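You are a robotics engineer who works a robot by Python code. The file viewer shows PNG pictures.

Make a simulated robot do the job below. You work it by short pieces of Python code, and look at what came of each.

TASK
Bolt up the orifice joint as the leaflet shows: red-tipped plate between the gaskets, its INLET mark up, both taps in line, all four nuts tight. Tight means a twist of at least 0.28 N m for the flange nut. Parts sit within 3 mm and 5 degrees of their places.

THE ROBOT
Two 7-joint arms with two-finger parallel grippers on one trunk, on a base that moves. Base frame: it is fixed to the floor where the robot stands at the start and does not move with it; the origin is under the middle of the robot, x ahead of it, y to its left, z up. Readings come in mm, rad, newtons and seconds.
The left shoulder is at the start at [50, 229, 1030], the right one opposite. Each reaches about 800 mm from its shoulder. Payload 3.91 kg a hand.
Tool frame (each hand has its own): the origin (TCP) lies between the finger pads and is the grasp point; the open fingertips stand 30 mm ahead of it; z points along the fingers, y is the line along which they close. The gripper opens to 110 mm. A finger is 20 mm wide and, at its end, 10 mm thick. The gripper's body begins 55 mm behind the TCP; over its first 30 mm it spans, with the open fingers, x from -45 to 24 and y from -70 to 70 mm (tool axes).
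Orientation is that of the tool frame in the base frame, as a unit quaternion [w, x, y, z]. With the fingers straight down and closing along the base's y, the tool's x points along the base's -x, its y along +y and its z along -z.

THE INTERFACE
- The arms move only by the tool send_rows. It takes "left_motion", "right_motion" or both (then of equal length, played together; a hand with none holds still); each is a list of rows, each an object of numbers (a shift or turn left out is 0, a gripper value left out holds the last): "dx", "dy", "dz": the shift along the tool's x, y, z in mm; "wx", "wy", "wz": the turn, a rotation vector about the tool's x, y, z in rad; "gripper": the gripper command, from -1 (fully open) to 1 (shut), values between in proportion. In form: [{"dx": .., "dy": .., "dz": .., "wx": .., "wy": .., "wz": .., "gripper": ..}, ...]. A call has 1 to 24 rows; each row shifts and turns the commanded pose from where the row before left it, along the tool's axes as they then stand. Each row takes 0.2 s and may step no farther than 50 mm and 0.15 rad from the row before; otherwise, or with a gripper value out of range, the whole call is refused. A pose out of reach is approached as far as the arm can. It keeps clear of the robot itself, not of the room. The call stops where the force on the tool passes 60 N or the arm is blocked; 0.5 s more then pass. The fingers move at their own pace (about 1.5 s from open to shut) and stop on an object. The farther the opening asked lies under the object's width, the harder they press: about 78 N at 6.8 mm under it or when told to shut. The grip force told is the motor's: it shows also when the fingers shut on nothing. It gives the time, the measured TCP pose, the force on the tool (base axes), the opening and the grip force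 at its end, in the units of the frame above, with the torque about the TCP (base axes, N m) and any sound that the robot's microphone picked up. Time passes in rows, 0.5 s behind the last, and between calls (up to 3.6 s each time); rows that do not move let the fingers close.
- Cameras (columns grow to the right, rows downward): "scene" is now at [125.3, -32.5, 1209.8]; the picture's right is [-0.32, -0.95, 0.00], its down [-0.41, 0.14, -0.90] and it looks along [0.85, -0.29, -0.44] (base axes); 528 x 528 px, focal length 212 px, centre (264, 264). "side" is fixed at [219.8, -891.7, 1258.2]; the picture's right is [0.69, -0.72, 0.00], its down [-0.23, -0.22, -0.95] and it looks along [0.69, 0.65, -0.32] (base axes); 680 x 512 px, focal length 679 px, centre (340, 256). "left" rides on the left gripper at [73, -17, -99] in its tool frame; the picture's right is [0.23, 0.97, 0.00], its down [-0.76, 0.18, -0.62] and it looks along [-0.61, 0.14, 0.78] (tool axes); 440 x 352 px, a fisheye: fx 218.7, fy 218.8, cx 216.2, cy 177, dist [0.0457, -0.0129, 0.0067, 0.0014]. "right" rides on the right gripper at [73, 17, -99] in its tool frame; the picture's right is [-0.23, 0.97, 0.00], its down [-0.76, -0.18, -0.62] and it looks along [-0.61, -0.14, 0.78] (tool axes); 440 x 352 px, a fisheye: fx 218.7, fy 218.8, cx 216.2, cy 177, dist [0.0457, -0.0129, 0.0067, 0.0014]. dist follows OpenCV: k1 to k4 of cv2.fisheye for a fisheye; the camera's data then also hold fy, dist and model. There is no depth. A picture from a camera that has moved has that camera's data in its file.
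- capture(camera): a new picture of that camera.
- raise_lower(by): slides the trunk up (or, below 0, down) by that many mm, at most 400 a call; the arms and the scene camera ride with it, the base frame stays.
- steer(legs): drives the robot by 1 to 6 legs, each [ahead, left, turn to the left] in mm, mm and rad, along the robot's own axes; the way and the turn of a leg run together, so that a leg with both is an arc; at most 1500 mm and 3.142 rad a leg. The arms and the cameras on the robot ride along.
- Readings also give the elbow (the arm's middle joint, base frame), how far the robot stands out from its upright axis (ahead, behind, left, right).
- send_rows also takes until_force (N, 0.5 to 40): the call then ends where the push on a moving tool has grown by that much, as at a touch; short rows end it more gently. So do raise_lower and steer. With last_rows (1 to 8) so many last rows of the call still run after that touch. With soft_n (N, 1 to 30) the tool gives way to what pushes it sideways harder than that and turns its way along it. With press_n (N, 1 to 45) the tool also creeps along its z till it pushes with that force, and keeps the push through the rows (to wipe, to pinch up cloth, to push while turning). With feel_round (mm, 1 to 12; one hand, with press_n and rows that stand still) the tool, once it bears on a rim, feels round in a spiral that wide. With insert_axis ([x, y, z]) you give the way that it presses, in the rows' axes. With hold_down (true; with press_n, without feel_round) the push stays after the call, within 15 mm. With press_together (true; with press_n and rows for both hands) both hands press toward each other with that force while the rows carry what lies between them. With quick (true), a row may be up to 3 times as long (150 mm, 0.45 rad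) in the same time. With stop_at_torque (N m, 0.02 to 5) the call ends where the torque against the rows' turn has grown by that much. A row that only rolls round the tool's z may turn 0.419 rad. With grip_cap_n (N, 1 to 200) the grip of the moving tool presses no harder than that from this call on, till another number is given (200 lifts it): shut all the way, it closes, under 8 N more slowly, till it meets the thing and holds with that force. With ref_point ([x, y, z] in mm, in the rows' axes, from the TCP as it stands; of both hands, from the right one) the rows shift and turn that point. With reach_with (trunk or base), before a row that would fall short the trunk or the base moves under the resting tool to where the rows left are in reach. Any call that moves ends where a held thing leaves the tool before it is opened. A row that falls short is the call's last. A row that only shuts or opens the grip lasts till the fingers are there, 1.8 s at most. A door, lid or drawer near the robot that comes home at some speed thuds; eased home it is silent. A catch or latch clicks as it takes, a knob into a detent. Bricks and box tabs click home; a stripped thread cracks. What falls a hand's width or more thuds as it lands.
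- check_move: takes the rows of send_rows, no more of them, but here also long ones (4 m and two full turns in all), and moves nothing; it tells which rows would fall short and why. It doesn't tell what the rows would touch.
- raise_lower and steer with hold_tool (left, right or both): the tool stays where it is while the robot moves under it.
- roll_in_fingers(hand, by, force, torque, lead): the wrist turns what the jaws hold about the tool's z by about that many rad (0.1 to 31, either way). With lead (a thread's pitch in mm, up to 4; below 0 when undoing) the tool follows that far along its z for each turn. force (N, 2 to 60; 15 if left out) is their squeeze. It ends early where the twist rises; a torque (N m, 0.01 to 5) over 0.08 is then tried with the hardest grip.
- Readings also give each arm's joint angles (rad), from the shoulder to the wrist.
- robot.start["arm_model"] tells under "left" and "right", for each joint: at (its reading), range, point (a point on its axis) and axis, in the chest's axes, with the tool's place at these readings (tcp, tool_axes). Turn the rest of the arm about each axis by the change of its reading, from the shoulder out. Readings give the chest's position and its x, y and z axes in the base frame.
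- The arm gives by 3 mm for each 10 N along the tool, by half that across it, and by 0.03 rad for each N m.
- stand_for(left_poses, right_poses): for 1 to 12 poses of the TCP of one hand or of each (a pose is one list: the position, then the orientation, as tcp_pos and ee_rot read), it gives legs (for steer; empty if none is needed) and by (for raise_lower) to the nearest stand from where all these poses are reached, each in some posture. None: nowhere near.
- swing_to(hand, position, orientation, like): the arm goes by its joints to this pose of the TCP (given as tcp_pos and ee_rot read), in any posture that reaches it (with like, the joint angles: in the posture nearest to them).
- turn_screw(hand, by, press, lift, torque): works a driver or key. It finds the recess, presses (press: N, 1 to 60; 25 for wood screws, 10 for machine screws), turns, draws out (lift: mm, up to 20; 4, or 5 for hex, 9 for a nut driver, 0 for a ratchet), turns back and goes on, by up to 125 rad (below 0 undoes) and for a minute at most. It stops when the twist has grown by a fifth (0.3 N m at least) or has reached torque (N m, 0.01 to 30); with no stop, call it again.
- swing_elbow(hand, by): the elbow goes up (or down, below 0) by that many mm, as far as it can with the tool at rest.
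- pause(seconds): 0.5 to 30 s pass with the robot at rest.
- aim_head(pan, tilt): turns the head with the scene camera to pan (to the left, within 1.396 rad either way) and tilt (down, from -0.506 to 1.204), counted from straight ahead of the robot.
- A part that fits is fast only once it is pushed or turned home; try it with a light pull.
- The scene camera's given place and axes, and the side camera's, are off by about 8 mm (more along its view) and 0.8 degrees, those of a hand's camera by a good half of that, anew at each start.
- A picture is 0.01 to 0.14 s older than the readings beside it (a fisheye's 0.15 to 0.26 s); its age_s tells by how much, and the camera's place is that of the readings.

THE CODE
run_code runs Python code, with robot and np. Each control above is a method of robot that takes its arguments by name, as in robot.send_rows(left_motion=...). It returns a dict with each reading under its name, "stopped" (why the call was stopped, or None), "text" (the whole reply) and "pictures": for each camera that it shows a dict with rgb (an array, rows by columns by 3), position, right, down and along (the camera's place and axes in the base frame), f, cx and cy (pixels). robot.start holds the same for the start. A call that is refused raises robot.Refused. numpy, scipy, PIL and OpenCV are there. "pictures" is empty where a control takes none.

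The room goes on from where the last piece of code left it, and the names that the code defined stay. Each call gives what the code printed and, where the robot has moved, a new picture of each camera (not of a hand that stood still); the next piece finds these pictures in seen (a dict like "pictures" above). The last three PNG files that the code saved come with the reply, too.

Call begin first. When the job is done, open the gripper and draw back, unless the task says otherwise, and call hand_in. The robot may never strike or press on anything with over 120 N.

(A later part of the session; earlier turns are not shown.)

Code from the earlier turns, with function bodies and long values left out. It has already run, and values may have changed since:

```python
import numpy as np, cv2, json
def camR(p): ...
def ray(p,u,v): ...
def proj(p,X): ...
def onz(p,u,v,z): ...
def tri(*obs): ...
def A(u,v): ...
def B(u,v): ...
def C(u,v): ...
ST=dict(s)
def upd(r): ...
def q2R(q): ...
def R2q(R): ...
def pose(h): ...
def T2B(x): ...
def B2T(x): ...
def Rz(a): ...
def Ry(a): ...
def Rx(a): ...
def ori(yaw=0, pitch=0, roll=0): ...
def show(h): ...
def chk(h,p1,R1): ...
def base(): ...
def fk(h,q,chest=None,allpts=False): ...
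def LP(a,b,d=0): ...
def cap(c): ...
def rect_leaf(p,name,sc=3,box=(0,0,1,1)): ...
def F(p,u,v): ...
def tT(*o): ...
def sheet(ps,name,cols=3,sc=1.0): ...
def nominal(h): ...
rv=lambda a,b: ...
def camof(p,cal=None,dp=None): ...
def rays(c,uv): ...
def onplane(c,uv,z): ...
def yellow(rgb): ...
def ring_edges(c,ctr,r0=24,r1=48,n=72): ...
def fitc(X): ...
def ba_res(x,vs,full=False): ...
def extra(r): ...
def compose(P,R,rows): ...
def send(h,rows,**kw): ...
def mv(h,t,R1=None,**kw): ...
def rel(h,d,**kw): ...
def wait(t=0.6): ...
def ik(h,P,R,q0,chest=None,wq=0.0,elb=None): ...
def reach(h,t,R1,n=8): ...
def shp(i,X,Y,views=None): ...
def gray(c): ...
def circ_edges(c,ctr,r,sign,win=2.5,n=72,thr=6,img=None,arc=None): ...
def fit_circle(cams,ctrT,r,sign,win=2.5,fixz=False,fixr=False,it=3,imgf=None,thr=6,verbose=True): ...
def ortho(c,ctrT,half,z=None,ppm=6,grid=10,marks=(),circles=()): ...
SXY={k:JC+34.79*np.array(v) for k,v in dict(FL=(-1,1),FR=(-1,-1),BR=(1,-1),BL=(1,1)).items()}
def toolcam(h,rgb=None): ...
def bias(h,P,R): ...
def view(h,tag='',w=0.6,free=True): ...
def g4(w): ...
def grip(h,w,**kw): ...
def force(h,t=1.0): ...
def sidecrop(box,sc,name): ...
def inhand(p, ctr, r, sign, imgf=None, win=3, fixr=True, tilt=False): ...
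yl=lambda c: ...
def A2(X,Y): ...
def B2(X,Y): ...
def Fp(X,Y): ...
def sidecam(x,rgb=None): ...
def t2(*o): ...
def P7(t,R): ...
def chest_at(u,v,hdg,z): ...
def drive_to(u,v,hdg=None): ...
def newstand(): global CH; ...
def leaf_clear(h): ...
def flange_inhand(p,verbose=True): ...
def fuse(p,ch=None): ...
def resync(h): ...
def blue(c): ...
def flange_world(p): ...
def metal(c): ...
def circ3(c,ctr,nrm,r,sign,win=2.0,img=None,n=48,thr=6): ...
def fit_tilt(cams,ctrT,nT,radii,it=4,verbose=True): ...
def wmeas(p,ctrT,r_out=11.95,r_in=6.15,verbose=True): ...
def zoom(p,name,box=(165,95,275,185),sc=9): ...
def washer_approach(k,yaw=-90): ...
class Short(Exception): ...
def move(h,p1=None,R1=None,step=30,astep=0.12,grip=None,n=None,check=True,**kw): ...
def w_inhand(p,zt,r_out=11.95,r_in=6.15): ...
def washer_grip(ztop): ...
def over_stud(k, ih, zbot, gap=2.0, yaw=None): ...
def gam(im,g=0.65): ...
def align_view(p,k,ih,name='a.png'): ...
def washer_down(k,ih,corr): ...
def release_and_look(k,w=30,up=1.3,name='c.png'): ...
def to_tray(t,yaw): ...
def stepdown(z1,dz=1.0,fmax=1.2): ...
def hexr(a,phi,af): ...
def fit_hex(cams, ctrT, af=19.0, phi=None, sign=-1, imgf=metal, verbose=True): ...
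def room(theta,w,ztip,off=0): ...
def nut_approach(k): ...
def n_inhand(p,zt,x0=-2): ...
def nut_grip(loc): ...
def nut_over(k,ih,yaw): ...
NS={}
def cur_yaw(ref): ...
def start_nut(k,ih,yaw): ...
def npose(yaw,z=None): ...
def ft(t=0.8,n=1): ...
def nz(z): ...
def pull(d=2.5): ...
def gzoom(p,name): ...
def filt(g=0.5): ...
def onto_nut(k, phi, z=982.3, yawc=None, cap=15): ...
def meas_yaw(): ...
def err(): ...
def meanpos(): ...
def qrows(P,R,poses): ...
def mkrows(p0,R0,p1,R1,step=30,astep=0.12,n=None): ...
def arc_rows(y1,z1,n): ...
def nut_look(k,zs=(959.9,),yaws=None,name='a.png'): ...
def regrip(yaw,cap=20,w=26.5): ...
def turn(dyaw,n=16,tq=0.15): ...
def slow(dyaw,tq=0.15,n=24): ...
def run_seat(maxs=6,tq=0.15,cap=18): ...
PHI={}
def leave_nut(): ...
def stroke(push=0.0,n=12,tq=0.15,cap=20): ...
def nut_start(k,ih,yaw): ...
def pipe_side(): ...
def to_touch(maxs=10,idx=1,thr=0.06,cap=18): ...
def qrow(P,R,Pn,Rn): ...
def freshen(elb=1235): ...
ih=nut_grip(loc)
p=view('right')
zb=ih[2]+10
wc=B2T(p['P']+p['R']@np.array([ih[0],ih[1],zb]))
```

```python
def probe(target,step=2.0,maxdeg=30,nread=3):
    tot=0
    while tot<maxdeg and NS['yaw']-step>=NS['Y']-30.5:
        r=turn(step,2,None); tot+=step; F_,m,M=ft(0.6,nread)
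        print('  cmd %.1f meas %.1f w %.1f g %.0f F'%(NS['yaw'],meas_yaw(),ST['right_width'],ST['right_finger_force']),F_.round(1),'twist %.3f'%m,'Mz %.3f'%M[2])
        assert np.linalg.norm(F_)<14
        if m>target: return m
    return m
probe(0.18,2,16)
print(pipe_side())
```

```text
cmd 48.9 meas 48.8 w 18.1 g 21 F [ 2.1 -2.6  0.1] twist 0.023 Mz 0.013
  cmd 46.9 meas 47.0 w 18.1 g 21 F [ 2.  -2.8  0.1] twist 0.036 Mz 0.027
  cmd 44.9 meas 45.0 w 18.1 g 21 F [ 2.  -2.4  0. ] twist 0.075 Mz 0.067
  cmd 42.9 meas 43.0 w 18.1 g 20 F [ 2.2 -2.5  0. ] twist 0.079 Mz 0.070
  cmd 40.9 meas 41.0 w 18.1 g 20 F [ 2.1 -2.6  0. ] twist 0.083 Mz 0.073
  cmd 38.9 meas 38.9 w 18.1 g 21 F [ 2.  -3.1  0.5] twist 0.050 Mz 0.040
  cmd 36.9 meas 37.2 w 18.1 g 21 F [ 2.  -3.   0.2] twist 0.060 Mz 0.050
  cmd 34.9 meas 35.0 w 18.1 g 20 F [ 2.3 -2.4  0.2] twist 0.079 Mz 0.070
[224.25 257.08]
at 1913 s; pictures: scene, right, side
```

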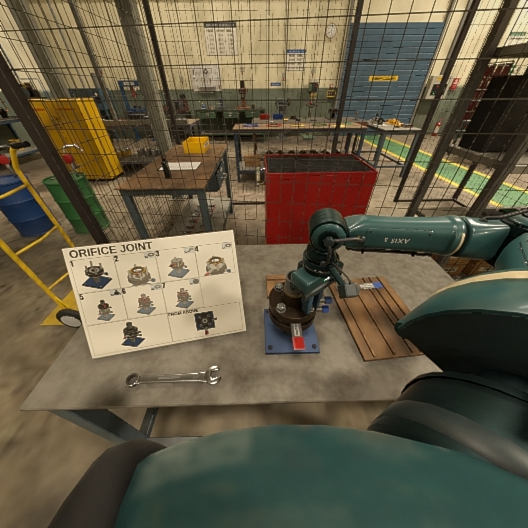

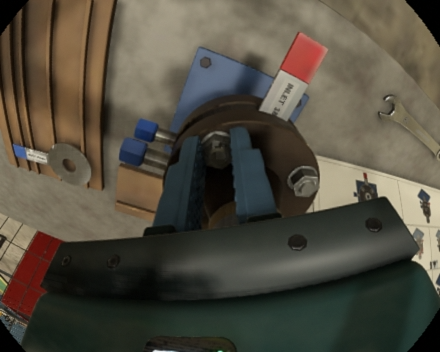

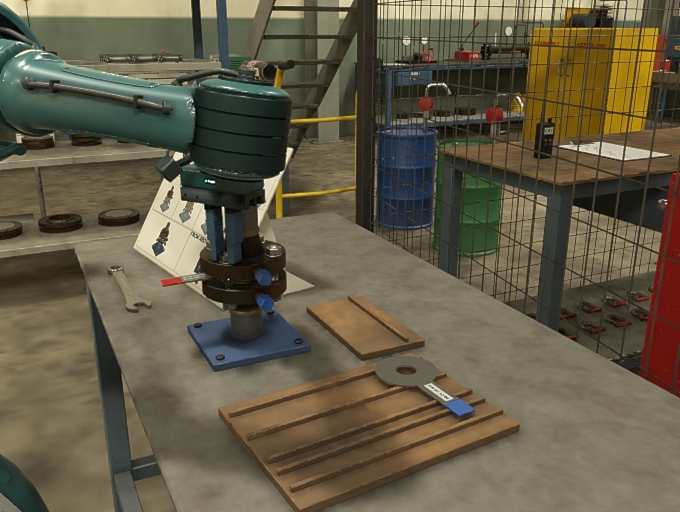

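```python
TOT=dict(FR=0.,BL=0.,BR=0.,FL=0.)
YC=dict(FR=41,BL=-135,BR=-225,FL=-45)
AX={k:SXY[k].copy() for k in SXY}; AX['FR']=NS['ax'].copy(); AX['BL']=np.array([843.654,194.074]); AX['FL']=np.array([773.508,193.345])
def goto_nut(k,cap=20,z=981.4):
    Y=YC[k]; yaw=Y+31-((Y+31-(PHI[k]-90))%60)
    if yaw-(Y-30)<8 and yaw+60<Y+(31 if k=='FR' else 35): yaw+=60
    NS.clear(); NS.update(k=k,ax=AX[k].copy(),z=z,ih=np.array([-2.6,0,0]),y0=Y+30,yaw=yaw,turned=0.,Y=Y,zmin=981.0)
    P,R=npose(yaw,1072); move('right',P,R,grip=g4(27)); view('right')
    P,R=npose(yaw,1005); move('right',P,R,step=15); p=view('right')
    P,R=npose(yaw,994); move('right',P,R,step=5); p=view('right')
    xy,ph=fit_hex([camof(p)],[*AX[k],959.8],18.7,PHI[k],sign=0) if False else (None,None)
    P,R=npose(yaw,z); r=move('right',P,R,step=2,until_force=4)
    assert not r['stopped']
    p=view('right'); print(k,'yaw',round(yaw,1),'tcp',B2T(p['P']).round(1),'ax err',(B2T(p['P']+p['R']@NS['ih'])[:2]-AX[k]).round(2))
    grip('right',0,grip_cap_n=cap); F_,m,_=ft(0.8,2); print('gripped w',ST['right_width'],'g',ST['right_finger_force'],F_.round(1),round(m,2))
    assert ST['right_width']<19.6
def snug(target,step=4.0,maxdeg=60,cap=20,nread=3):
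    tot=0; m=0
    while tot<maxdeg:
        if NS['yaw']-step<NS['Y']-32:
            regrip(min(NS['yaw']+60,NS['Y']+(31 if NS['k']=='FR' else 33)),cap=cap)
        r=turn(step,3,None); tot+=step; F_,m,M=ft(0.6,nread)
        print('  +%.0f cmd %.1f meas %.1f w %.1f g %.0f F'%(tot,NS['yaw'],meas_yaw(),ST['right_width'],ST['right_finger_force']),F_.round(1),'twist %.3f'%m,'Mz %.3f'%M[2], ST['text'][-80:] if 'crack' in ST['text'] else '')
        assert np.linalg.norm(F_)<14
        if m>target: break
    TOT[NS['k']]+=tot; return m
leave_nut(); freshen(); print(pipe_side())
goto_nut('BL'); snug(0.12,4,40); print(pipe_side())
```

```text
{'BR': np.float64(14.391494884148926), 'FL': np.float64(16.556333984662785), 'BL': np.float64(45.12402736112557), 'FR': np.float64(4.987575456030584)}
right T [ 771.   124.2 1072.1] z [ 0.002  0.001 -1.   ] y [-0.573  0.819 -0.   ] F [0.8 0.9 0.4] M [-0.    0.01 -0.03] w 27.6 g 0.0 q [2.037, 1.342, -1.834, 2.251, -1.372, 1.653, -2.327] elb [ 707. -167. 1235.] stop None
[224.04 257.1 ]
BL yaw -104.9 tcp [844.5 196.9 981.9] ax err [0.14 0.32]
gripped w 18.5 g 19.6 [-2.6  0.2  0. ] 0.03
  +4 cmd -108.9 meas -108.8 w 18.5 g 19 F [-2.7 -0.7  2.1] twist 0.036 Mz 0.030 
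  +8 cmd -112.9 meas -112.9 w 18.5 g 19 F [-3.   0.5  0.1] twist 0.034 Mz 0.027 
  +12 cmd -116.9 meas -117.0 w 18.5 g 20 F [-2.7  0.1 -0. ] twist 0.070 Mz 0.063 
  +16 cmd -120.9 meas -120.8 w 18.5 g 20 F [-0.5 -0.1 -0.1] twist 0.038 Mz 0.037 
  +20 cmd -124.9 meas -124.9 w 18.5 g 19 F [-2.4 -0.1  0.3] twist 0.068 Mz 0.063 
  +24 cmd -128.9 meas -128.9 w 18.5 g 20 F [-2.8  0.2  0.1] twist 0.056 Mz 0.050 
  +28 cmd -132.9 meas -133.0 w 18.5 g 20 F [-0.5 -0.4  2.9] twist 0.063 Mz 0.063 
  +32 cmd -136.9 meas -136.9 w 18.5 g 20 F [-0.7 -0.5  2.6] twist 0.070 Mz 0.070 
  +36 cmd -140.9 meas -141.0 w 18.5 g 20 F [ 0.  -0.7  2.5] twist 0.062 Mz 0.063 
  +40 cmd -144.9 meas -144.9 w 18.5 g 19 F [ 0.5 -0.9  2.9] twist 0.087 Mz 0.090 
[224.04 256.87]
at 1961 s; pictures: scene, right, side
```

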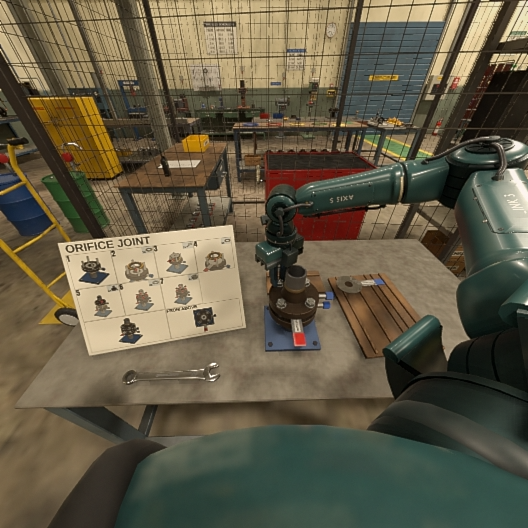

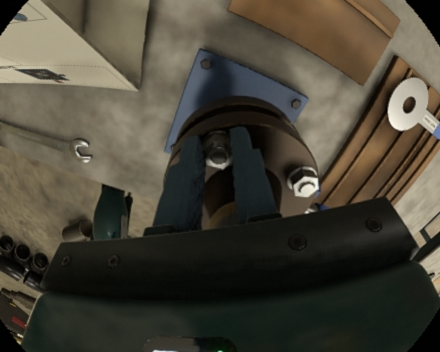

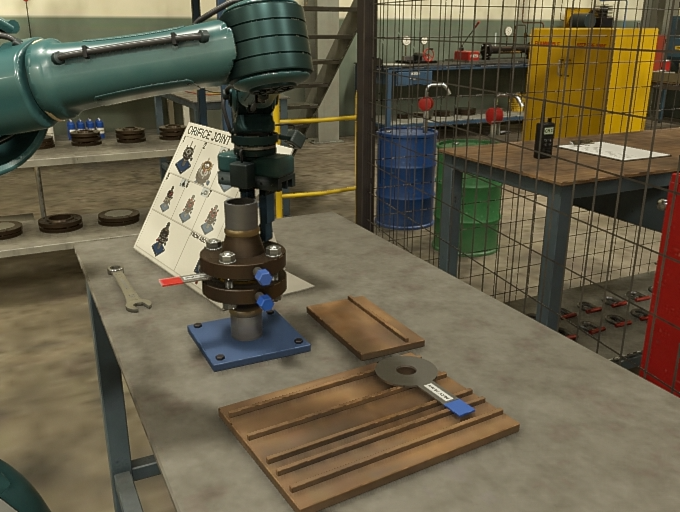

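```python
leave_nut(); freshen(1215); print(pipe_side())
goto_nut('BR'); snug(0.14,5,40); print(pipe_side())
leave_nut(); freshen(1215); print(pipe_side())
goto_nut('FL'); snug(0.14,5,40); print(pipe_side()); print(TOT)
```

```text
{'BR': np.float64(14.391494884148926), 'FL': np.float64(16.556333984662785), 'BL': np.float64(5.101132591558155), 'FR': np.float64(4.987575456030584)}
right T [ 845.9  195.2 1073.2] z [ 0.004  0.002 -1.   ] y [ 0.575 -0.818  0.001] F [-0.7  0.5  0.7] M [0.   0.   0.01] w 27.1 g 0.1 q [2.061, 1.014, -1.972, 1.883, -1.326, 1.515, 0.719] elb [ 755.  -91. 1274.] stop None
[223.97 257.13]
BR yaw -195.6 tcp [845.3 123.4 981.8] ax err [-0.11  0.12]
gripped w 18.5 g 19.1 [-0.1 -0.2  0. ] -0.01
  +5 cmd -200.6 meas -200.7 w 18.5 g 19 F [ 0.2 -0.9  2.4] twist 0.011 Mz 0.013 
  +10 cmd -205.6 meas -205.7 w 18.5 g 19 F [ 0.1 -0.1 -0.1] twist -0.020 Mz -0.020 
  +15 cmd -210.6 meas -210.6 w 18.5 g 19 F [-0.2 -0.4  0. ] twist -0.008 Mz -0.007 
  +20 cmd -215.6 meas -215.7 w 18.5 g 20 F [-0.3 -0.3  0.1] twist 0.016 Mz 0.017 
  +25 cmd -220.6 meas -220.6 w 18.5 g 19 F [-0.5 -0.3  0.1] twist 0.012 Mz 0.013 
  +30 cmd -225.6 meas -225.6 w 18.5 g 19 F [-0.4 -0.1  0. ] twist 0.006 Mz 0.007 
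  +35 cmd -230.6 meas -230.6 w 18.5 g 19 F [ 0.1 -0.1  0. ] twist 0.010 Mz 0.010 
  +40 cmd -235.6 meas -235.6 w 18.5 g 20 F [-0.1 -0.2  0. ] twist 0.029 Mz 0.030 
[224.04 256.47]
{'BR': np.float64(34.411679758636694), 'FL': np.float64(16.556333984662785), 'BL': np.float64(5.101132591558155), 'FR': np.float64(4.987575456030584)}
right T [ 844.3  121.7 1071.9] z [-0.006  0.002 -1.   ] y [-0.825 -0.565  0.004] F [-0.5 -0.2  0.8] M [-0.04 -0.01  0.  ] w 27.4 g 0.0 q [2.176, 1.241, -2.059, 1.972, -1.361, 1.583, 2.18] elb [ 721. -151. 1255.] stop None
[224.04 257.15]
FL yaw -13.4 tcp [771.1 194.3 982. ] ax err [0.15 0.34]
gripped w 18.2 g 19.0 [ 0.2 -0.2  0. ] 0.01
  +5 cmd -18.4 meas -18.3 w 18.2 g 19 F [ 0.3 -0.7  2.5] twist 0.038 Mz 0.037 
  +10 cmd -23.4 meas -23.5 w 18.2 g 20 F [ 0.5 -0.3  2.5] twist 0.040 Mz 0.040 
  +15 cmd -28.4 meas -28.4 w 18.2 g 20 F [ 0.2 -0.5  2.7] twist 0.048 Mz 0.047 
  +20 cmd -33.4 meas -33.4 w 18.2 g 20 F [ 0.4 -0.   2.7] twist 0.029 Mz 0.030 
  +25 cmd -38.4 meas -38.5 w 18.2 g 19 F [0.6 0.  2.9] twist 0.026 Mz 0.027 
  +30 cmd -43.4 meas -43.5 w 18.2 g 19 F [0.6 0.3 3. ] twist 0.025 Mz 0.027 
  +35 cmd -48.4 meas -48.4 w 18.2 g 20 F [ 0.8 -1.9  3.7] twist 0.042 Mz 0.040 
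  +40 cmd -53.4 meas -53.5 w 18.2 g 19 F [ 0.7 -2.2  3.7] twist 0.082 Mz 0.080 
[221.   257.04]
{'FR': 0.0, 'BL': 40.0, 'BR': 40.0, 'FL': 40.0}
at 2043 s; pictures: scene, right, side
```

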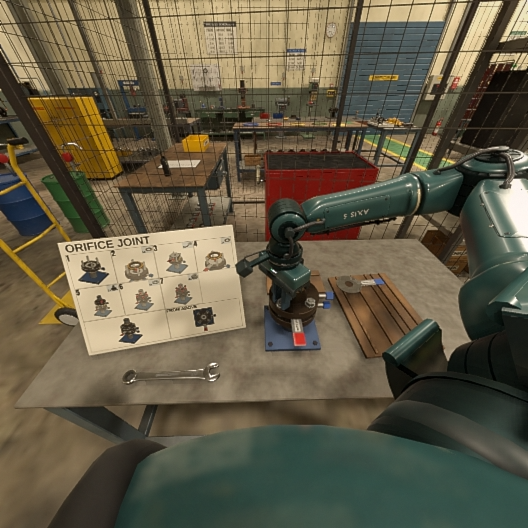

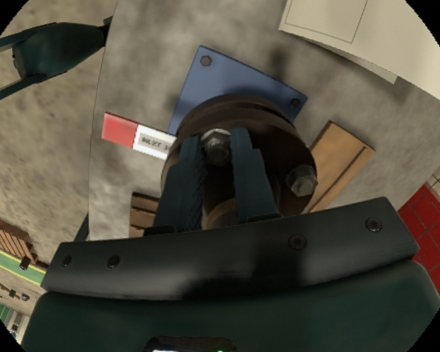

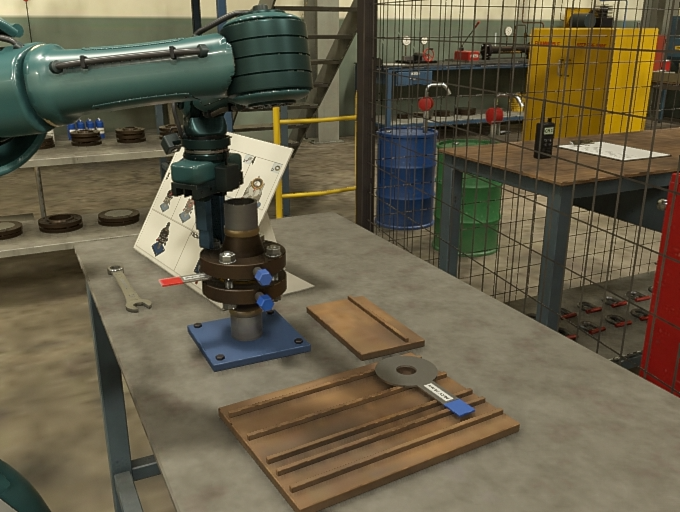

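```python
def nxt(k,cap=20):
    leave_nut(); freshen(1215); print('level',pipe_side()); goto_nut(k,cap=cap)
nxt('BR',25); snug(0.2,5,45,cap=25)
nxt('FL',25); snug(0.2,5,45,cap=25); print(TOT)
```

```text
{'BR': np.float64(34.411679758636694), 'FL': np.float64(36.542690639903356), 'BL': np.float64(5.101132591558155), 'FR': np.float64(4.987575456030584)}
right T [ 771.9  195.8 1072.1] z [ 0.004 -0.001 -1.   ] y [0.803 0.595 0.002] F [ 0.  -0.3  0.9] M [-0.01  0.03 -0.01] w 27.6 g 0.0 q [2.019, 1.072, -1.847, 2.147, -1.332, 1.562, -0.642] elb [ 751. -104. 1263.] stop None
level [223.97 257.09]
BR yaw -235.6 tcp [844.7 121.7 981.1] ax err [ 0.26 -0.15]
gripped w 18.3 g 21.1 [-0.2 -0.3 -0. ] 0.01
  +5 cmd -240.6 meas -240.5 w 18.3 g 21 F [-0.3 -0.3  0. ] twist 0.032 Mz 0.033 
  +10 cmd -245.6 meas -245.4 w 18.3 g 22 F [-0.3 -0.1  0.1] twist 0.016 Mz 0.017 
  +15 cmd -250.6 meas -250.7 w 18.3 g 21 F [-0.2 -0.3 -0. ] twist 0.026 Mz 0.027 
  +20 cmd -255.6 meas -255.6 w 18.3 g 21 F [-0.1 -0.2  0.1] twist 0.050 Mz 0.050 
  +25 cmd -200.6 meas -200.6 w 18.3 g 19 F [ 0.  -0.5  0.1] twist 0.042 Mz 0.043 
  +30 cmd -205.6 meas -205.6 w 18.3 g 20 F [ 0.  -0.1  0.1] twist 0.056 Mz 0.057 
  +35 cmd -210.6 meas -210.6 w 18.3 g 20 F [-0.2 -0.6 -0.2] twist 0.052 Mz 0.053 
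  +40 cmd -215.6 meas -215.5 w 18.3 g 20 F [-0.3 -0.1 -0. ] twist 0.049 Mz 0.050 
  +45 cmd -220.6 meas -220.5 w 18.3 g 20 F [-0.1 -0.2  0.3] twist 0.046 Mz 0.047 
{'BR': np.float64(49.514287273486104), 'FL': np.float64(36.542690639903356), 'BL': np.float64(5.101132591558155), 'FR': np.float64(4.987575456030584)}
right T [ 844.7  123.2 1073.2] z [-0.004  0.001 -1.   ] y [-0.649 -0.761  0.002] F [-0.7 -0.8 -0.3] M [ 0.01  0.   -0.03] w 27.6 g 0.1 q [2.025, 1.264, -1.88, 1.97, -1.395, 1.634, 1.923] elb [ 722. -153. 1238.] stop None
level [224.05 257.12]
FL yaw -53.5 tcp [772.2 195.4 981.6] ax err [ 0.21 -0.07]
gripped w 18.2 g 20.3 [-0.  -3.   0.5] 0.03
  +5 cmd -58.5 meas -58.4 w 18.2 g 20 F [ 0.4 -2.8  0.5] twist 0.056 Mz 0.053 
  +10 cmd -63.5 meas -63.4 w 18.2 g 20 F [ 0.4 -2.8  0.3] twist 0.059 Mz 0.057 
  +15 cmd -68.5 meas -68.4 w 18.2 g 21 F [ 0.3 -3.   0.5] twist 0.055 Mz 0.053 
  +20 cmd -73.5 meas -73.4 w 18.2 g 20 F [ 0.6 -2.9  0.5] twist 0.084 Mz 0.083 
  +25 cmd -18.5 meas -18.4 w 18.3 g 23 F [0.4 0.2 0. ] twist 0.079 Mz 0.080 
  +30 cmd -23.5 meas -23.4 w 18.3 g 23 F [-0.1  0.2  0.1] twist 0.063 Mz 0.063 
  +35 cmd -28.5 meas -28.6 w 18.3 g 23 F [-0.  -2.4  0.6] twist 0.076 Mz 0.070 
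  +40 cmd -33.5 meas -33.6 w 18.3 g 24 F [ 0.1 -3.1  0.5] twist 0.093 Mz 0.087 
  +45 cmd -38.5 meas -38.5 w 18.3 g 23 F [-0.1 -3.3  0.4] twist 0.107 Mz 0.100 
{'FR': 0.0, 'BL': 40.0, 'BR': 85.0, 'FL': 85.0}
at 2142 s; pictures: scene, right, side
```

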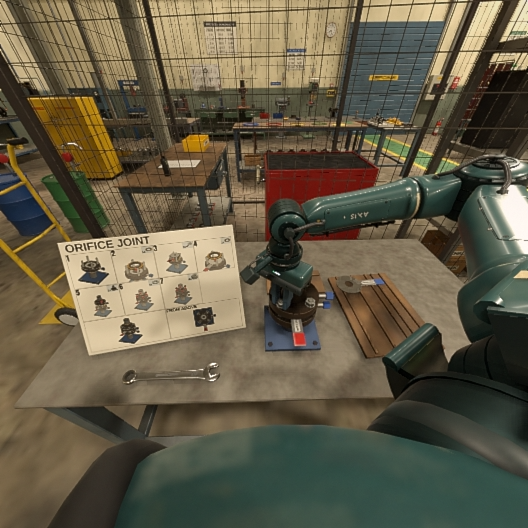

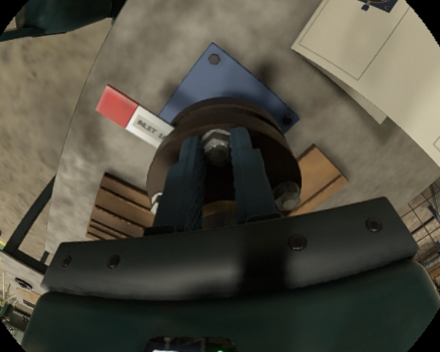

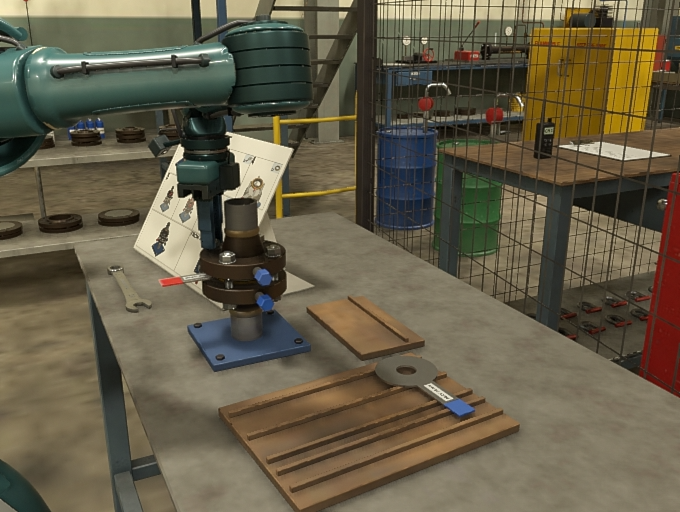

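```python
nxt('FR',25); snug(0.2,5,55,cap=25)
nxt('BL',25); snug(0.2,5,55,cap=25); print(TOT)
```

```text
{'BR': np.float64(49.514287273486104), 'FL': np.float64(51.46103827494906), 'BL': np.float64(5.101132591558155), 'FR': np.float64(4.987575456030584)}
right T [ 771.5  195.5 1072.5] z [-0.004  0.001 -1.   ] y [ 0.623  0.782 -0.002] F [ 0.1 -0.6 -0.2] M [-0.04  0.01  0.02] w 27.4 g 0.0 q [1.965, 1.075, -1.782, 2.143, -1.339, 1.588, -0.897] elb [ 755. -102. 1255.] stop None
level [223.9  257.01]
FR yaw 35.0 tcp [771.  123.3 981.5] ax err [0.19 0.03]
gripped w 18.4 g 21.9 [-0.  -0.3  0. ] -0.0
  +5 cmd 30.0 meas 30.2 w 18.4 g 22 F [-0.   0.4 -0.1] twist 0.049 Mz 0.050 
  +10 cmd 25.0 meas 25.1 w 18.4 g 22 F [-0.4  0.   0.1] twist 0.046 Mz 0.047 
  +15 cmd 20.0 meas 20.3 w 18.4 g 22 F [0.1 0.1 0. ] twist 0.060 Mz 0.060 
  +20 cmd 15.0 meas 15.1 w 18.5 g 23 F [-0.1 -0.2  0. ] twist 0.067 Mz 0.067 
  +25 cmd 10.0 meas 10.2 w 18.5 g 23 F [-0.1  0.3 -0. ] twist 0.059 Mz 0.060 
  +30 cmd 65.0 meas 65.1 w 18.4 g 23 F [0.1 0.3 0. ] twist 0.073 Mz 0.073 
  +35 cmd 60.0 meas 60.3 w 18.4 g 22 F [-0.5 -0.2  2.9] twist 0.079 Mz 0.080 
  +40 cmd 55.0 meas 54.9 w 18.4 g 23 F [-0.2 -0.2  2.6] twist 0.100 Mz 0.100 
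  +45 cmd 50.0 meas 50.3 w 18.4 g 22 F [ 0.1 -0.4  2.6] twist 0.078 Mz 0.077 
  +50 cmd 45.0 meas 45.2 w 18.4 g 23 F [-0.1  0.  -0. ] twist 0.090 Mz 0.090 
  +55 cmd 40.0 meas 40.1 w 18.4 g 23 F [-0.2  0.1 -0.1] twist 0.090 Mz 0.090 
{'BR': np.float64(49.514287273486104), 'FL': np.float64(51.46103827494906), 'BL': np.float64(5.101132591558155), 'FR': np.float64(10.0927565198904)}
right T [ 771.3  122.1 1071.9] z [ 0.001  0.003 -1.   ] y [-0.644  0.765  0.002] F [ 0.6 -0.1  0.3] M [-0.01  0.03 -0.01] w 27.5 g 0.0 q [1.735, 1.354, -1.501, 2.246, -1.396, 1.723, -2.412] elb [ 707. -167. 1210.] stop None
level [223.91 257.  ]
BL yaw -144.9 tcp [846.1 195.1 981.6] ax err [ 0.27 -0.45]
gripped w 18.2 g 22.1 [0.1 0.3 0. ] 0.03
  +5 cmd -149.9 meas -149.7 w 18.2 g 22 F [ 0.2 -0.6  0. ] twist 0.088 Mz 0.090 
  +10 cmd -154.9 meas -154.7 w 18.2 g 22 F [ 0.3 -0.8  2.6] twist 0.078 Mz 0.080 
  +15 cmd -159.9 meas -159.7 w 18.2 g 22 F [ 0.4 -0.1  0. ] twist 0.086 Mz 0.087 
  +20 cmd -164.9 meas -164.6 w 18.2 g 23 F [ 0.5 -0.6 -0.2] twist 0.108 Mz 0.110 
  +25 cmd -109.9 meas -109.8 w 18.5 g 20 F [-3.1  0.4  0. ] twist 0.101 Mz 0.093 
  +30 cmd -114.9 meas -114.9 w 18.6 g 21 F [-2.8  0.4 -0.2] twist 0.137 Mz 0.130 
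  +35 cmd -119.9 meas -119.9 w 18.7 g 22 F [-3.3  0.4  0. ] twist 0.135 Mz 0.127 
  +40 cmd -124.9 meas -124.8 w 19.0 g 23 F [-1.1  0.9  0.1] twist 0.184 Mz 0.180 
  +45 cmd -129.9 meas -129.9 w 19.1 g 24 F [ 0.4  0.2 -0. ] twist 0.109 Mz 0.110 
  +50 cmd -134.9 meas -135.1 w 19.6 g 28 F [-3.1  0.8 -0.1] twist 0.127 Mz 0.120 
  +55 cmd -139.9 meas -139.7 w 19.8 g 30 F [ 0.9 -0.2 -0.1] twist 0.088 Mz 0.090 
{'FR': 55.0, 'BL': 95.0, 'BR': 85.0, 'FL': 85.0}
at 2248 s; pictures: scene, right, side
```

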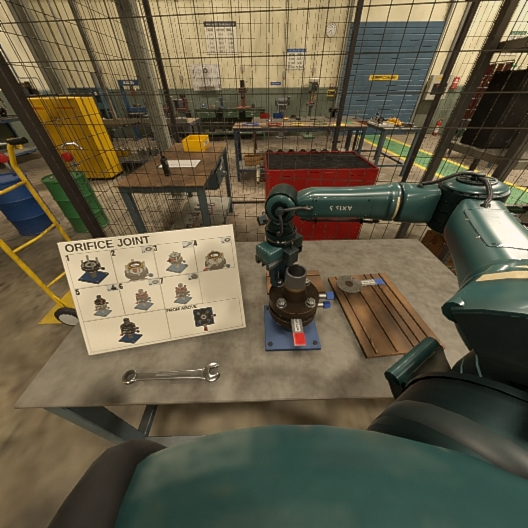

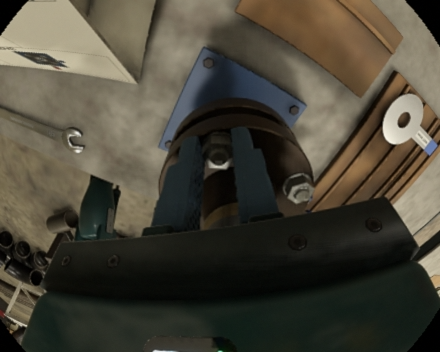

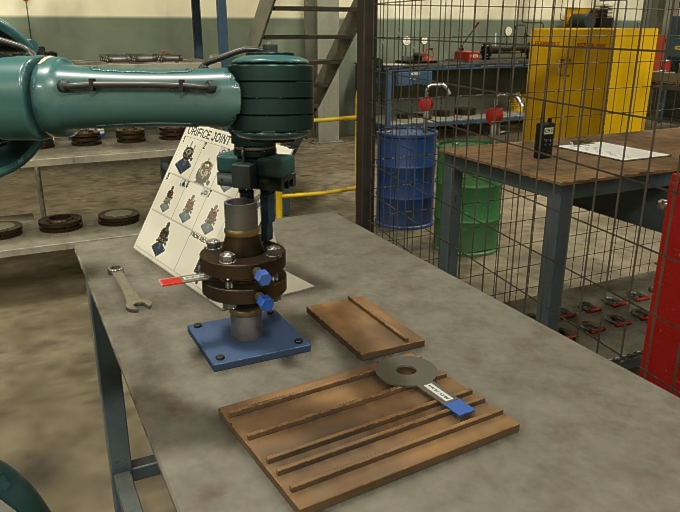

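```python
for y in (-126,):
    regrip(y,cap=20); F_,m,_=ft(0.6,3); print(y,'w',ST['right_width'],'g',ST['right_finger_force'],F_.round(1),round(m,3))
grip('right',0,grip_cap_n=55); F_,m,_=ft(1.0,3); print('w',ST['right_width'],'g',ST['right_finger_force'],F_.round(1),round(m,3))
zoom(cap('right'),'a.png')
```

```text
-126 w 18.7 g 19.4 [0.1 2.7 0.1] -0.009
w 18.1 g 43.2 [-0.1  3.  -0.2] -0.029
at 2257 s; pictures: scene, right, side, a.png
```

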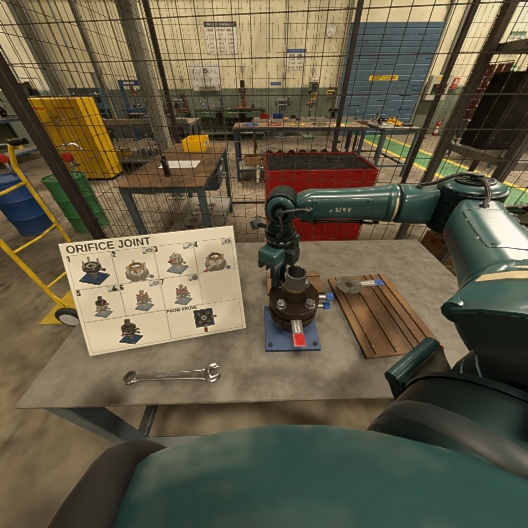

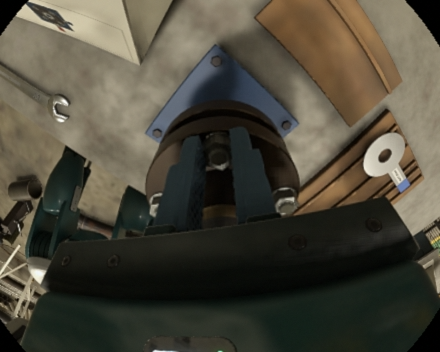

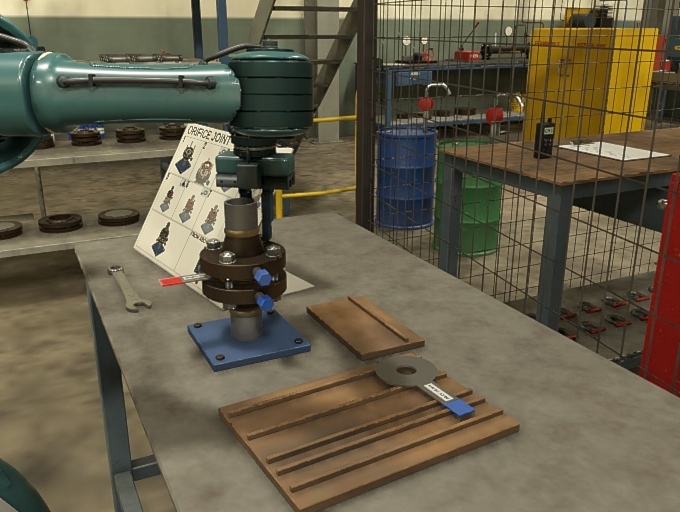

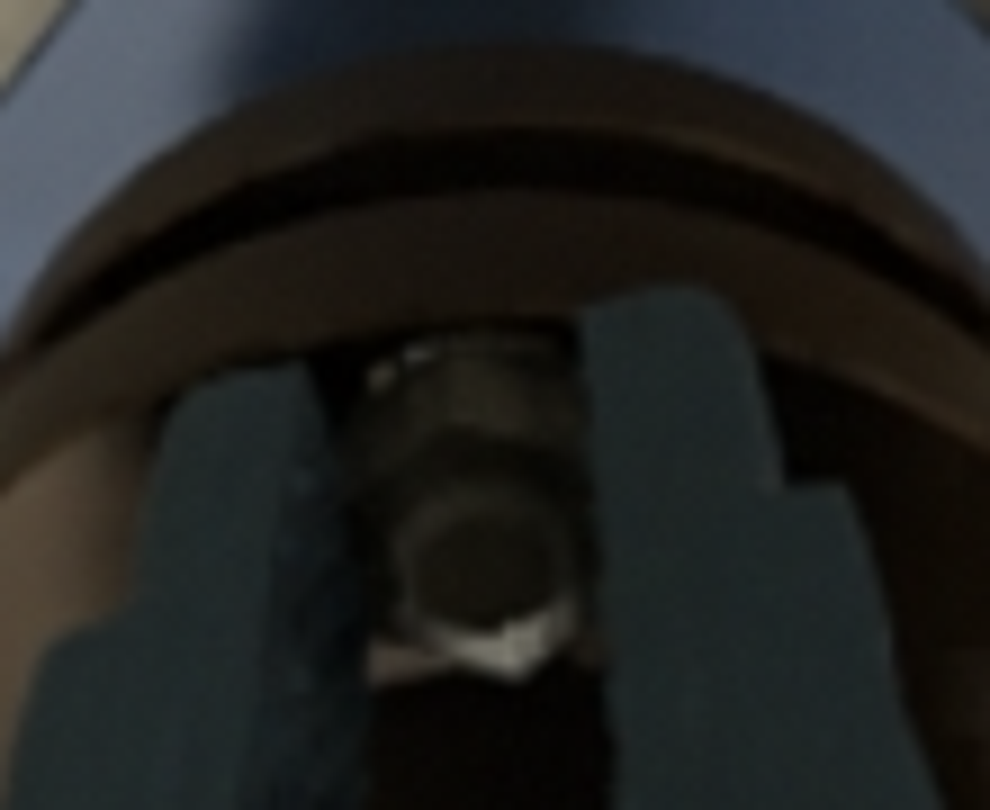

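```python
snug(0.23,2,24,cap=55); print(pipe_side())
```

```text
+2 cmd -128.0 meas -128.0 w 18.1 g 44 F [-2.4  2.5 -0. ] twist 0.109 Mz 0.100 
  +4 cmd -130.0 meas -129.7 w 18.1 g 44 F [-2.1  2.8  0. ] twist 0.112 Mz 0.103 
  +6 cmd -132.0 meas -131.7 w 18.1 g 44 F [-2.6  0.6  0. ] twist 0.123 Mz 0.117 
  +8 cmd -134.0 meas -133.8 w 18.1 g 45 F [-2.9  0.1  0.1] twist 0.136 Mz 0.130 
  +10 cmd -136.0 meas -135.7 w 18.1 g 44 F [ 0.4 -0.1  0.1] twist 0.109 Mz 0.110 
  +12 cmd -138.0 meas -138.0 w 18.1 g 44 F [ 0.2 -0.2 -0.1] twist 0.119 Mz 0.120 
  +14 cmd -140.0 meas -140.1 w 18.1 g 45 F [ 0.2 -0.2 -0.1] twist 0.109 Mz 0.110 
  +16 cmd -142.0 meas -141.8 w 18.1 g 44 F [ 0.5 -0.3  0.2] twist 0.112 Mz 0.113 
  +18 cmd -144.0 meas -143.8 w 18.1 g 44 F [ 0.3 -0.2 -0. ] twist 0.149 Mz 0.150 
  +20 cmd -146.0 meas -146.0 w 18.1 g 44 F [ 0.3 -0.2 -0. ] twist 0.129 Mz 0.130 
  +22 cmd -148.0 meas -148.2 w 18.1 g 44 F [ 0.3 -0.2  0.2] twist 0.139 Mz 0.140 
  +24 cmd -150.0 meas -150.0 w 18.1 g 45 F [ 0.5 -0.1  0.1] twist 0.159 Mz 0.160 
[223.86 256.62]
at 2285 s; pictures: scene, right, side
```

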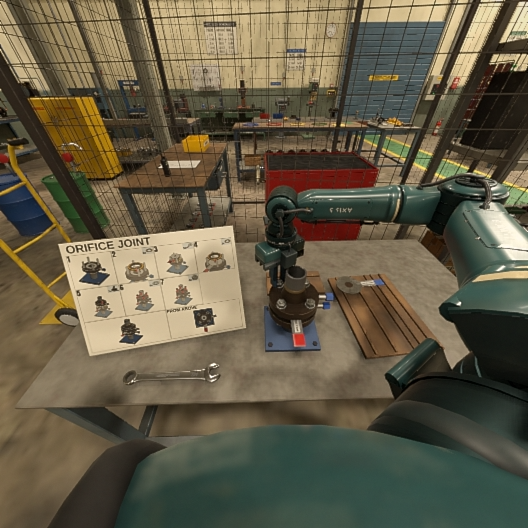

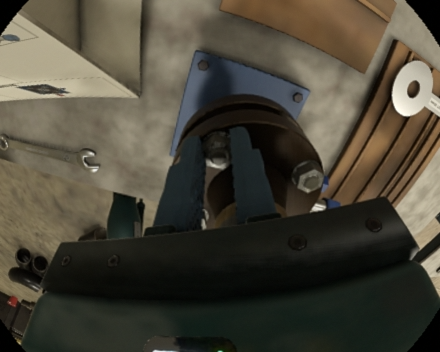

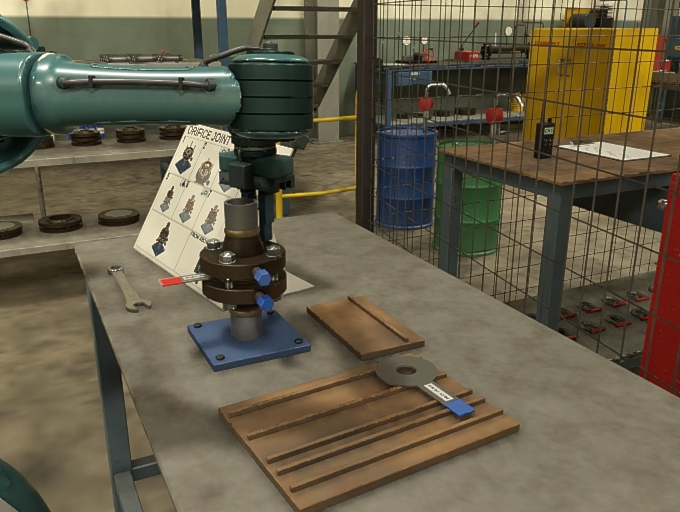

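```python
TOT['BL']-=14
nxt('BR',60); snug(0.22,5,60,cap=60)
nxt('FL',60); snug(0.22,5,40,cap=60); print(TOT)
```

```text
{'BR': np.float64(49.514287273486104), 'FL': np.float64(51.46103827494906), 'BL': np.float64(0.03872285780227003), 'FR': np.float64(10.0927565198904)}
right T [ 844.3  197.1 1072.5] z [ 0.003 -0.001 -1.   ] y [ 0.494 -0.87   0.002] F [-0.3 -0.3 -1. ] M [ 0.01  0.   -0.01] w 27.0 g 0.1 q [1.737, 1.049, -1.571, 1.883, -1.45, 1.681, 0.848] elb [ 765.  -89. 1224.] stop None
level [223.84 256.99]
BR yaw -220.5 tcp [845.1 121.9 981.2] ax err [ 0.25 -0.39]
gripped w 18.1 g 52.7 [0.  0.3 0. ] 0.02
  +5 cmd -225.5 meas -225.2 w 18.1 g 54 F [-0.2  0.  -0.1] twist 0.020 Mz 0.020 
  +10 cmd -230.5 meas -230.2 w 18.1 g 54 F [-0.3 -0.2  0.1] twist 0.036 Mz 0.037 
  +15 cmd -235.5 meas -235.1 w 18.1 g 53 F [-0.4 -0.2  0.1] twist 0.056 Mz 0.057 
  +20 cmd -240.5 meas -240.2 w 18.1 g 53 F [-0.   2.7  0.1] twist 0.050 Mz 0.047 
  +25 cmd -245.5 meas -244.9 w 18.1 g 53 F [-0.5 -0.1 -0.1] twist 0.055 Mz 0.057 
  +30 cmd -250.5 meas -249.9 w 18.1 g 53 F [-3.2 -0.3  0.2] twist 0.082 Mz 0.090 
  +35 cmd -255.5 meas -255.2 w 18.1 g 53 F [-2.9 -0.4  0. ] twist 0.052 Mz 0.060 
  +40 cmd -200.5 meas -200.1 w 17.8 g 52 F [-0.2 -0.4  0.1] twist 0.062 Mz 0.063 
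  +45 cmd -205.5 meas -205.1 w 17.8 g 52 F [-0.   2.5 -0. ] twist 0.073 Mz 0.067 
  +50 cmd -210.5 meas -210.1 w 17.8 g 52 F [-0.9 -0.8 -0.2] twist 0.080 Mz 0.083 
  +55 cmd -215.5 meas -215.0 w 17.8 g 52 F [-1.   0.3 -3.3] twist 0.092 Mz 0.093 
  +60 cmd -220.5 meas -220.2 w 17.8 g 52 F [-1.6 -0.3 -3. ] twist 0.100 Mz 0.103 
{'BR': np.float64(49.769781772024146), 'FL': np.float64(51.46103827494906), 'BL': np.float64(0.03872285780227003), 'FR': np.float64(10.0927565198904)}
right T [ 846.   121.9 1071.3] z [-0.002  0.    -1.   ] y [-0.646 -0.763  0.001] F [ 0.5 -0.1 -0.3] M [ 0.01 -0.01 -0.03] w 26.7 g 0.1 q [1.663, 1.274, -1.47, 1.969, -1.468, 1.735, 1.93] elb [ 730. -148. 1213.] stop None
level [223.89 257.03]
FL yaw -38.5 tcp [771.8 195.4 981.6] ax err [0.32 0.45]
gripped w 17.8 g 52.2 [0.2 0.1 0.1] 0.11
  +5 cmd -43.5 meas -43.2 w 17.8 g 52 F [0.4 0.  0.2] twist 0.073 Mz 0.073 
  +10 cmd -48.5 meas -48.4 w 17.8 g 52 F [0.3 0.3 0.2] twist 0.092 Mz 0.093 
  +15 cmd -53.5 meas -53.4 w 17.8 g 52 F [ 0.2 -2.9  0.6] twist 0.114 Mz 0.110 
  +20 cmd -58.5 meas -58.4 w 17.8 g 52 F [ 0.1 -3.1  0.4] twist 0.131 Mz 0.127 
  +25 cmd -63.5 meas -63.1 w 17.8 g 52 F [ 0.5 -3.   0.6] twist 0.132 Mz 0.130 
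  +30 cmd -68.5 meas -68.6 w 17.8 g 52 F [ 0.8 -3.4  0.2] twist 0.115 Mz 0.113 
  +35 cmd -73.5 meas -73.3 w 17.8 g 52 F [ 0.3 -2.8  0.2] twist 0.131 Mz 0.130 
  +40 cmd -18.5 meas -18.1 w 18.0 g 54 F [0.1 0.4 0.1] twist 0.139 Mz 0.140 
{'FR': 55.0, 'BL': 105.0, 'BR': 145.0, 'FL': 125.0}
at 2386 s; pictures: scene, right, side
```

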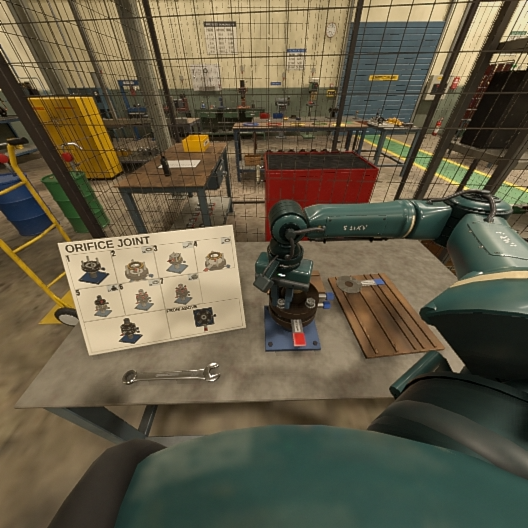

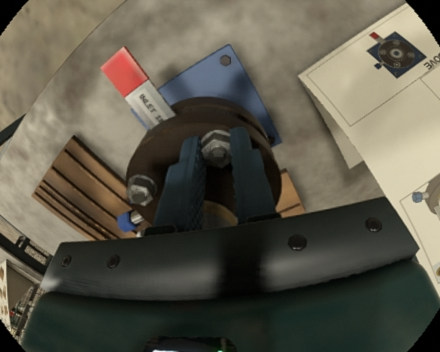

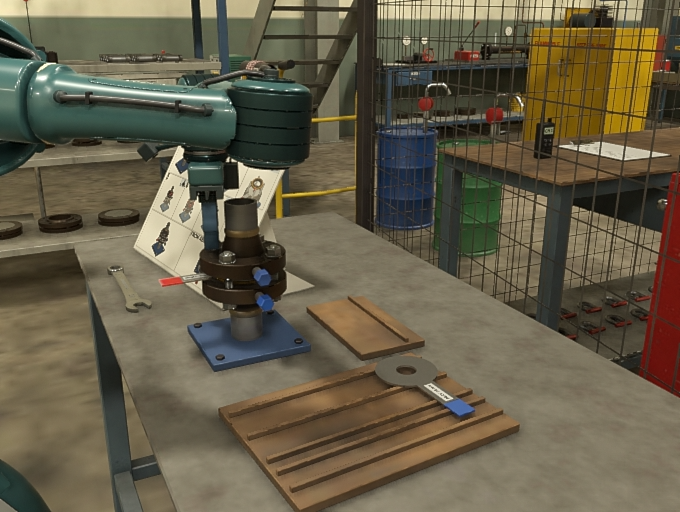

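```python
nxt('FR',60); snug(0.25,5,60,cap=60)
nxt('BL',60); snug(0.25,5,50,cap=60); print(TOT); sidecrop((150,190,320,330),6,'a.png')
```

```text
{'BR': np.float64(49.769781772024146), 'FL': np.float64(11.85352767724467), 'BL': np.float64(0.03872285780227003), 'FR': np.float64(10.0927565198904)}
right T [ 771.4  193.  1071.4] z [ 0.004  0.002 -1.   ] y [0.317 0.948 0.003] F [0.3 0.1 0.4] M [0.01 0.   0.03] w 26.9 g 0.1 q [1.566, 1.084, -1.326, 2.155, -1.443, 1.77, -1.211] elb [ 761. -101. 1199.] stop None
level [223.89 256.94]
FR yaw 40.1 tcp [771.1 123.4 981.7] ax err [0.2  0.28]
gripped w 18.0 g 53.0 [ 2.9 -0.6  0.2] 0.08
  +5 cmd 35.1 meas 35.5 w 18.0 g 53 F [ 2.7 -3.1  0.5] twist 0.121 Mz 0.110 
  +10 cmd 30.1 meas 30.6 w 18.0 g 54 F [ 2.7 -2.5  0.5] twist 0.089 Mz 0.080 
  +15 cmd 25.1 meas 25.6 w 18.0 g 53 F [ 2.5 -2.9  0.5] twist 0.103 Mz 0.093 
  +20 cmd 20.1 meas 20.4 w 18.0 g 54 F [ 2.8 -2.6  0.5] twist 0.136 Mz 0.127 
  +25 cmd 15.1 meas 15.5 w 18.0 g 54 F [ 2.7 -2.5  0.3] twist 0.135 Mz 0.127 
  +30 cmd 10.1 meas 10.4 w 18.0 g 54 F [ 2.6 -2.3  0.3] twist 0.154 Mz 0.147 
  +35 cmd 65.1 meas 65.8 w 17.9 g 52 F [ 2.6 -3.3  0.3] twist 0.160 Mz 0.150 
  +40 cmd 60.1 meas 60.4 w 17.9 g 52 F [ 2.5 -2.4  0.2] twist 0.179 Mz 0.170 
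  +45 cmd 55.1 meas 55.7 w 17.9 g 53 F [ 2.7 -0.6  0. ] twist 0.163 Mz 0.157 
  +50 cmd 50.1 meas 50.4 w 17.9 g 53 F [ 2.7 -3.   0.3] twist 0.204 Mz 0.193 
  +55 cmd 45.1 meas 45.5 w 18.0 g 52 F [ 2.7 -2.5  0.2] twist 0.149 Mz 0.140 
  +60 cmd 40.1 meas 40.6 w 18.2 g 52 F [ 2.7 -2.6  0.5] twist 0.163 Mz 0.153 
{'BR': np.float64(49.769781772024146), 'FL': np.float64(11.85352767724467), 'BL': np.float64(0.03872285780227003), 'FR': np.float64(10.56447112484858)}
right T [ 770.2  124.7 1073. ] z [-0.003 -0.002 -1.   ] y [-0.644  0.765  0.001] F [ 0.  -0.1 -0.2] M [-0.04  0.    0.03] w 26.9 g 0.0 q [1.466, 1.337, -1.229, 2.251, -1.433, 1.777, -2.393] elb [ 715. -165. 1200.] stop None
level [223.88 256.95]
BL yaw -150.0 tcp [846.3 195.8 981.6] ax err [0.41 0.38]
gripped w 17.9 g 53.7 [-0.1 -0.2 -0. ] 0.07
  +5 cmd -155.0 meas -154.4 w 17.9 g 53 F [ 0.5 -0.8  0.1] twist 0.171 Mz 0.173 
  +10 cmd -160.0 meas -159.5 w 17.9 g 53 F [ 2.5 -0.4  0.4] twist 0.143 Mz 0.147 
  +15 cmd -165.0 meas -164.8 w 17.9 g 53 F [ 3.1 -0.4  0.2] twist 0.163 Mz 0.167 
  +20 cmd -110.0 meas -109.5 w 18.1 g 52 F [ 0.5 -0.2  0.3] twist 0.165 Mz 0.167 
  +25 cmd -115.0 meas -114.7 w 18.1 g 52 F [-2.9  0.4  0.1] twist 0.187 Mz 0.180 
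  +30 cmd -120.0 meas -119.6 w 18.1 g 52 F [-2.7  0.4  0.2] twist 0.190 Mz 0.183 
  +35 cmd -125.0 meas -124.6 w 18.1 g 52 F [0.  0.1 0.2] twist 0.170 Mz 0.170 
  +40 cmd -130.0 meas -129.6 w 18.1 g 52 F [ 0.6 -0.6  0.2] twist 0.185 Mz 0.187 
  !! cmd vs measured [0.  0.7 1.3] [ 3.3 -5.  32.2]
  +45 cmd -135.0 meas -133.2 w 18.4 g 54 F [ 1.  -0.7  0.3] twist 0.717 Mz 0.720 
{'FR': 115.0, 'BL': 150.0, 'BR': 145.0, 'FL': 125.0}
at 2491 s; pictures: scene, right, side, a.png
```

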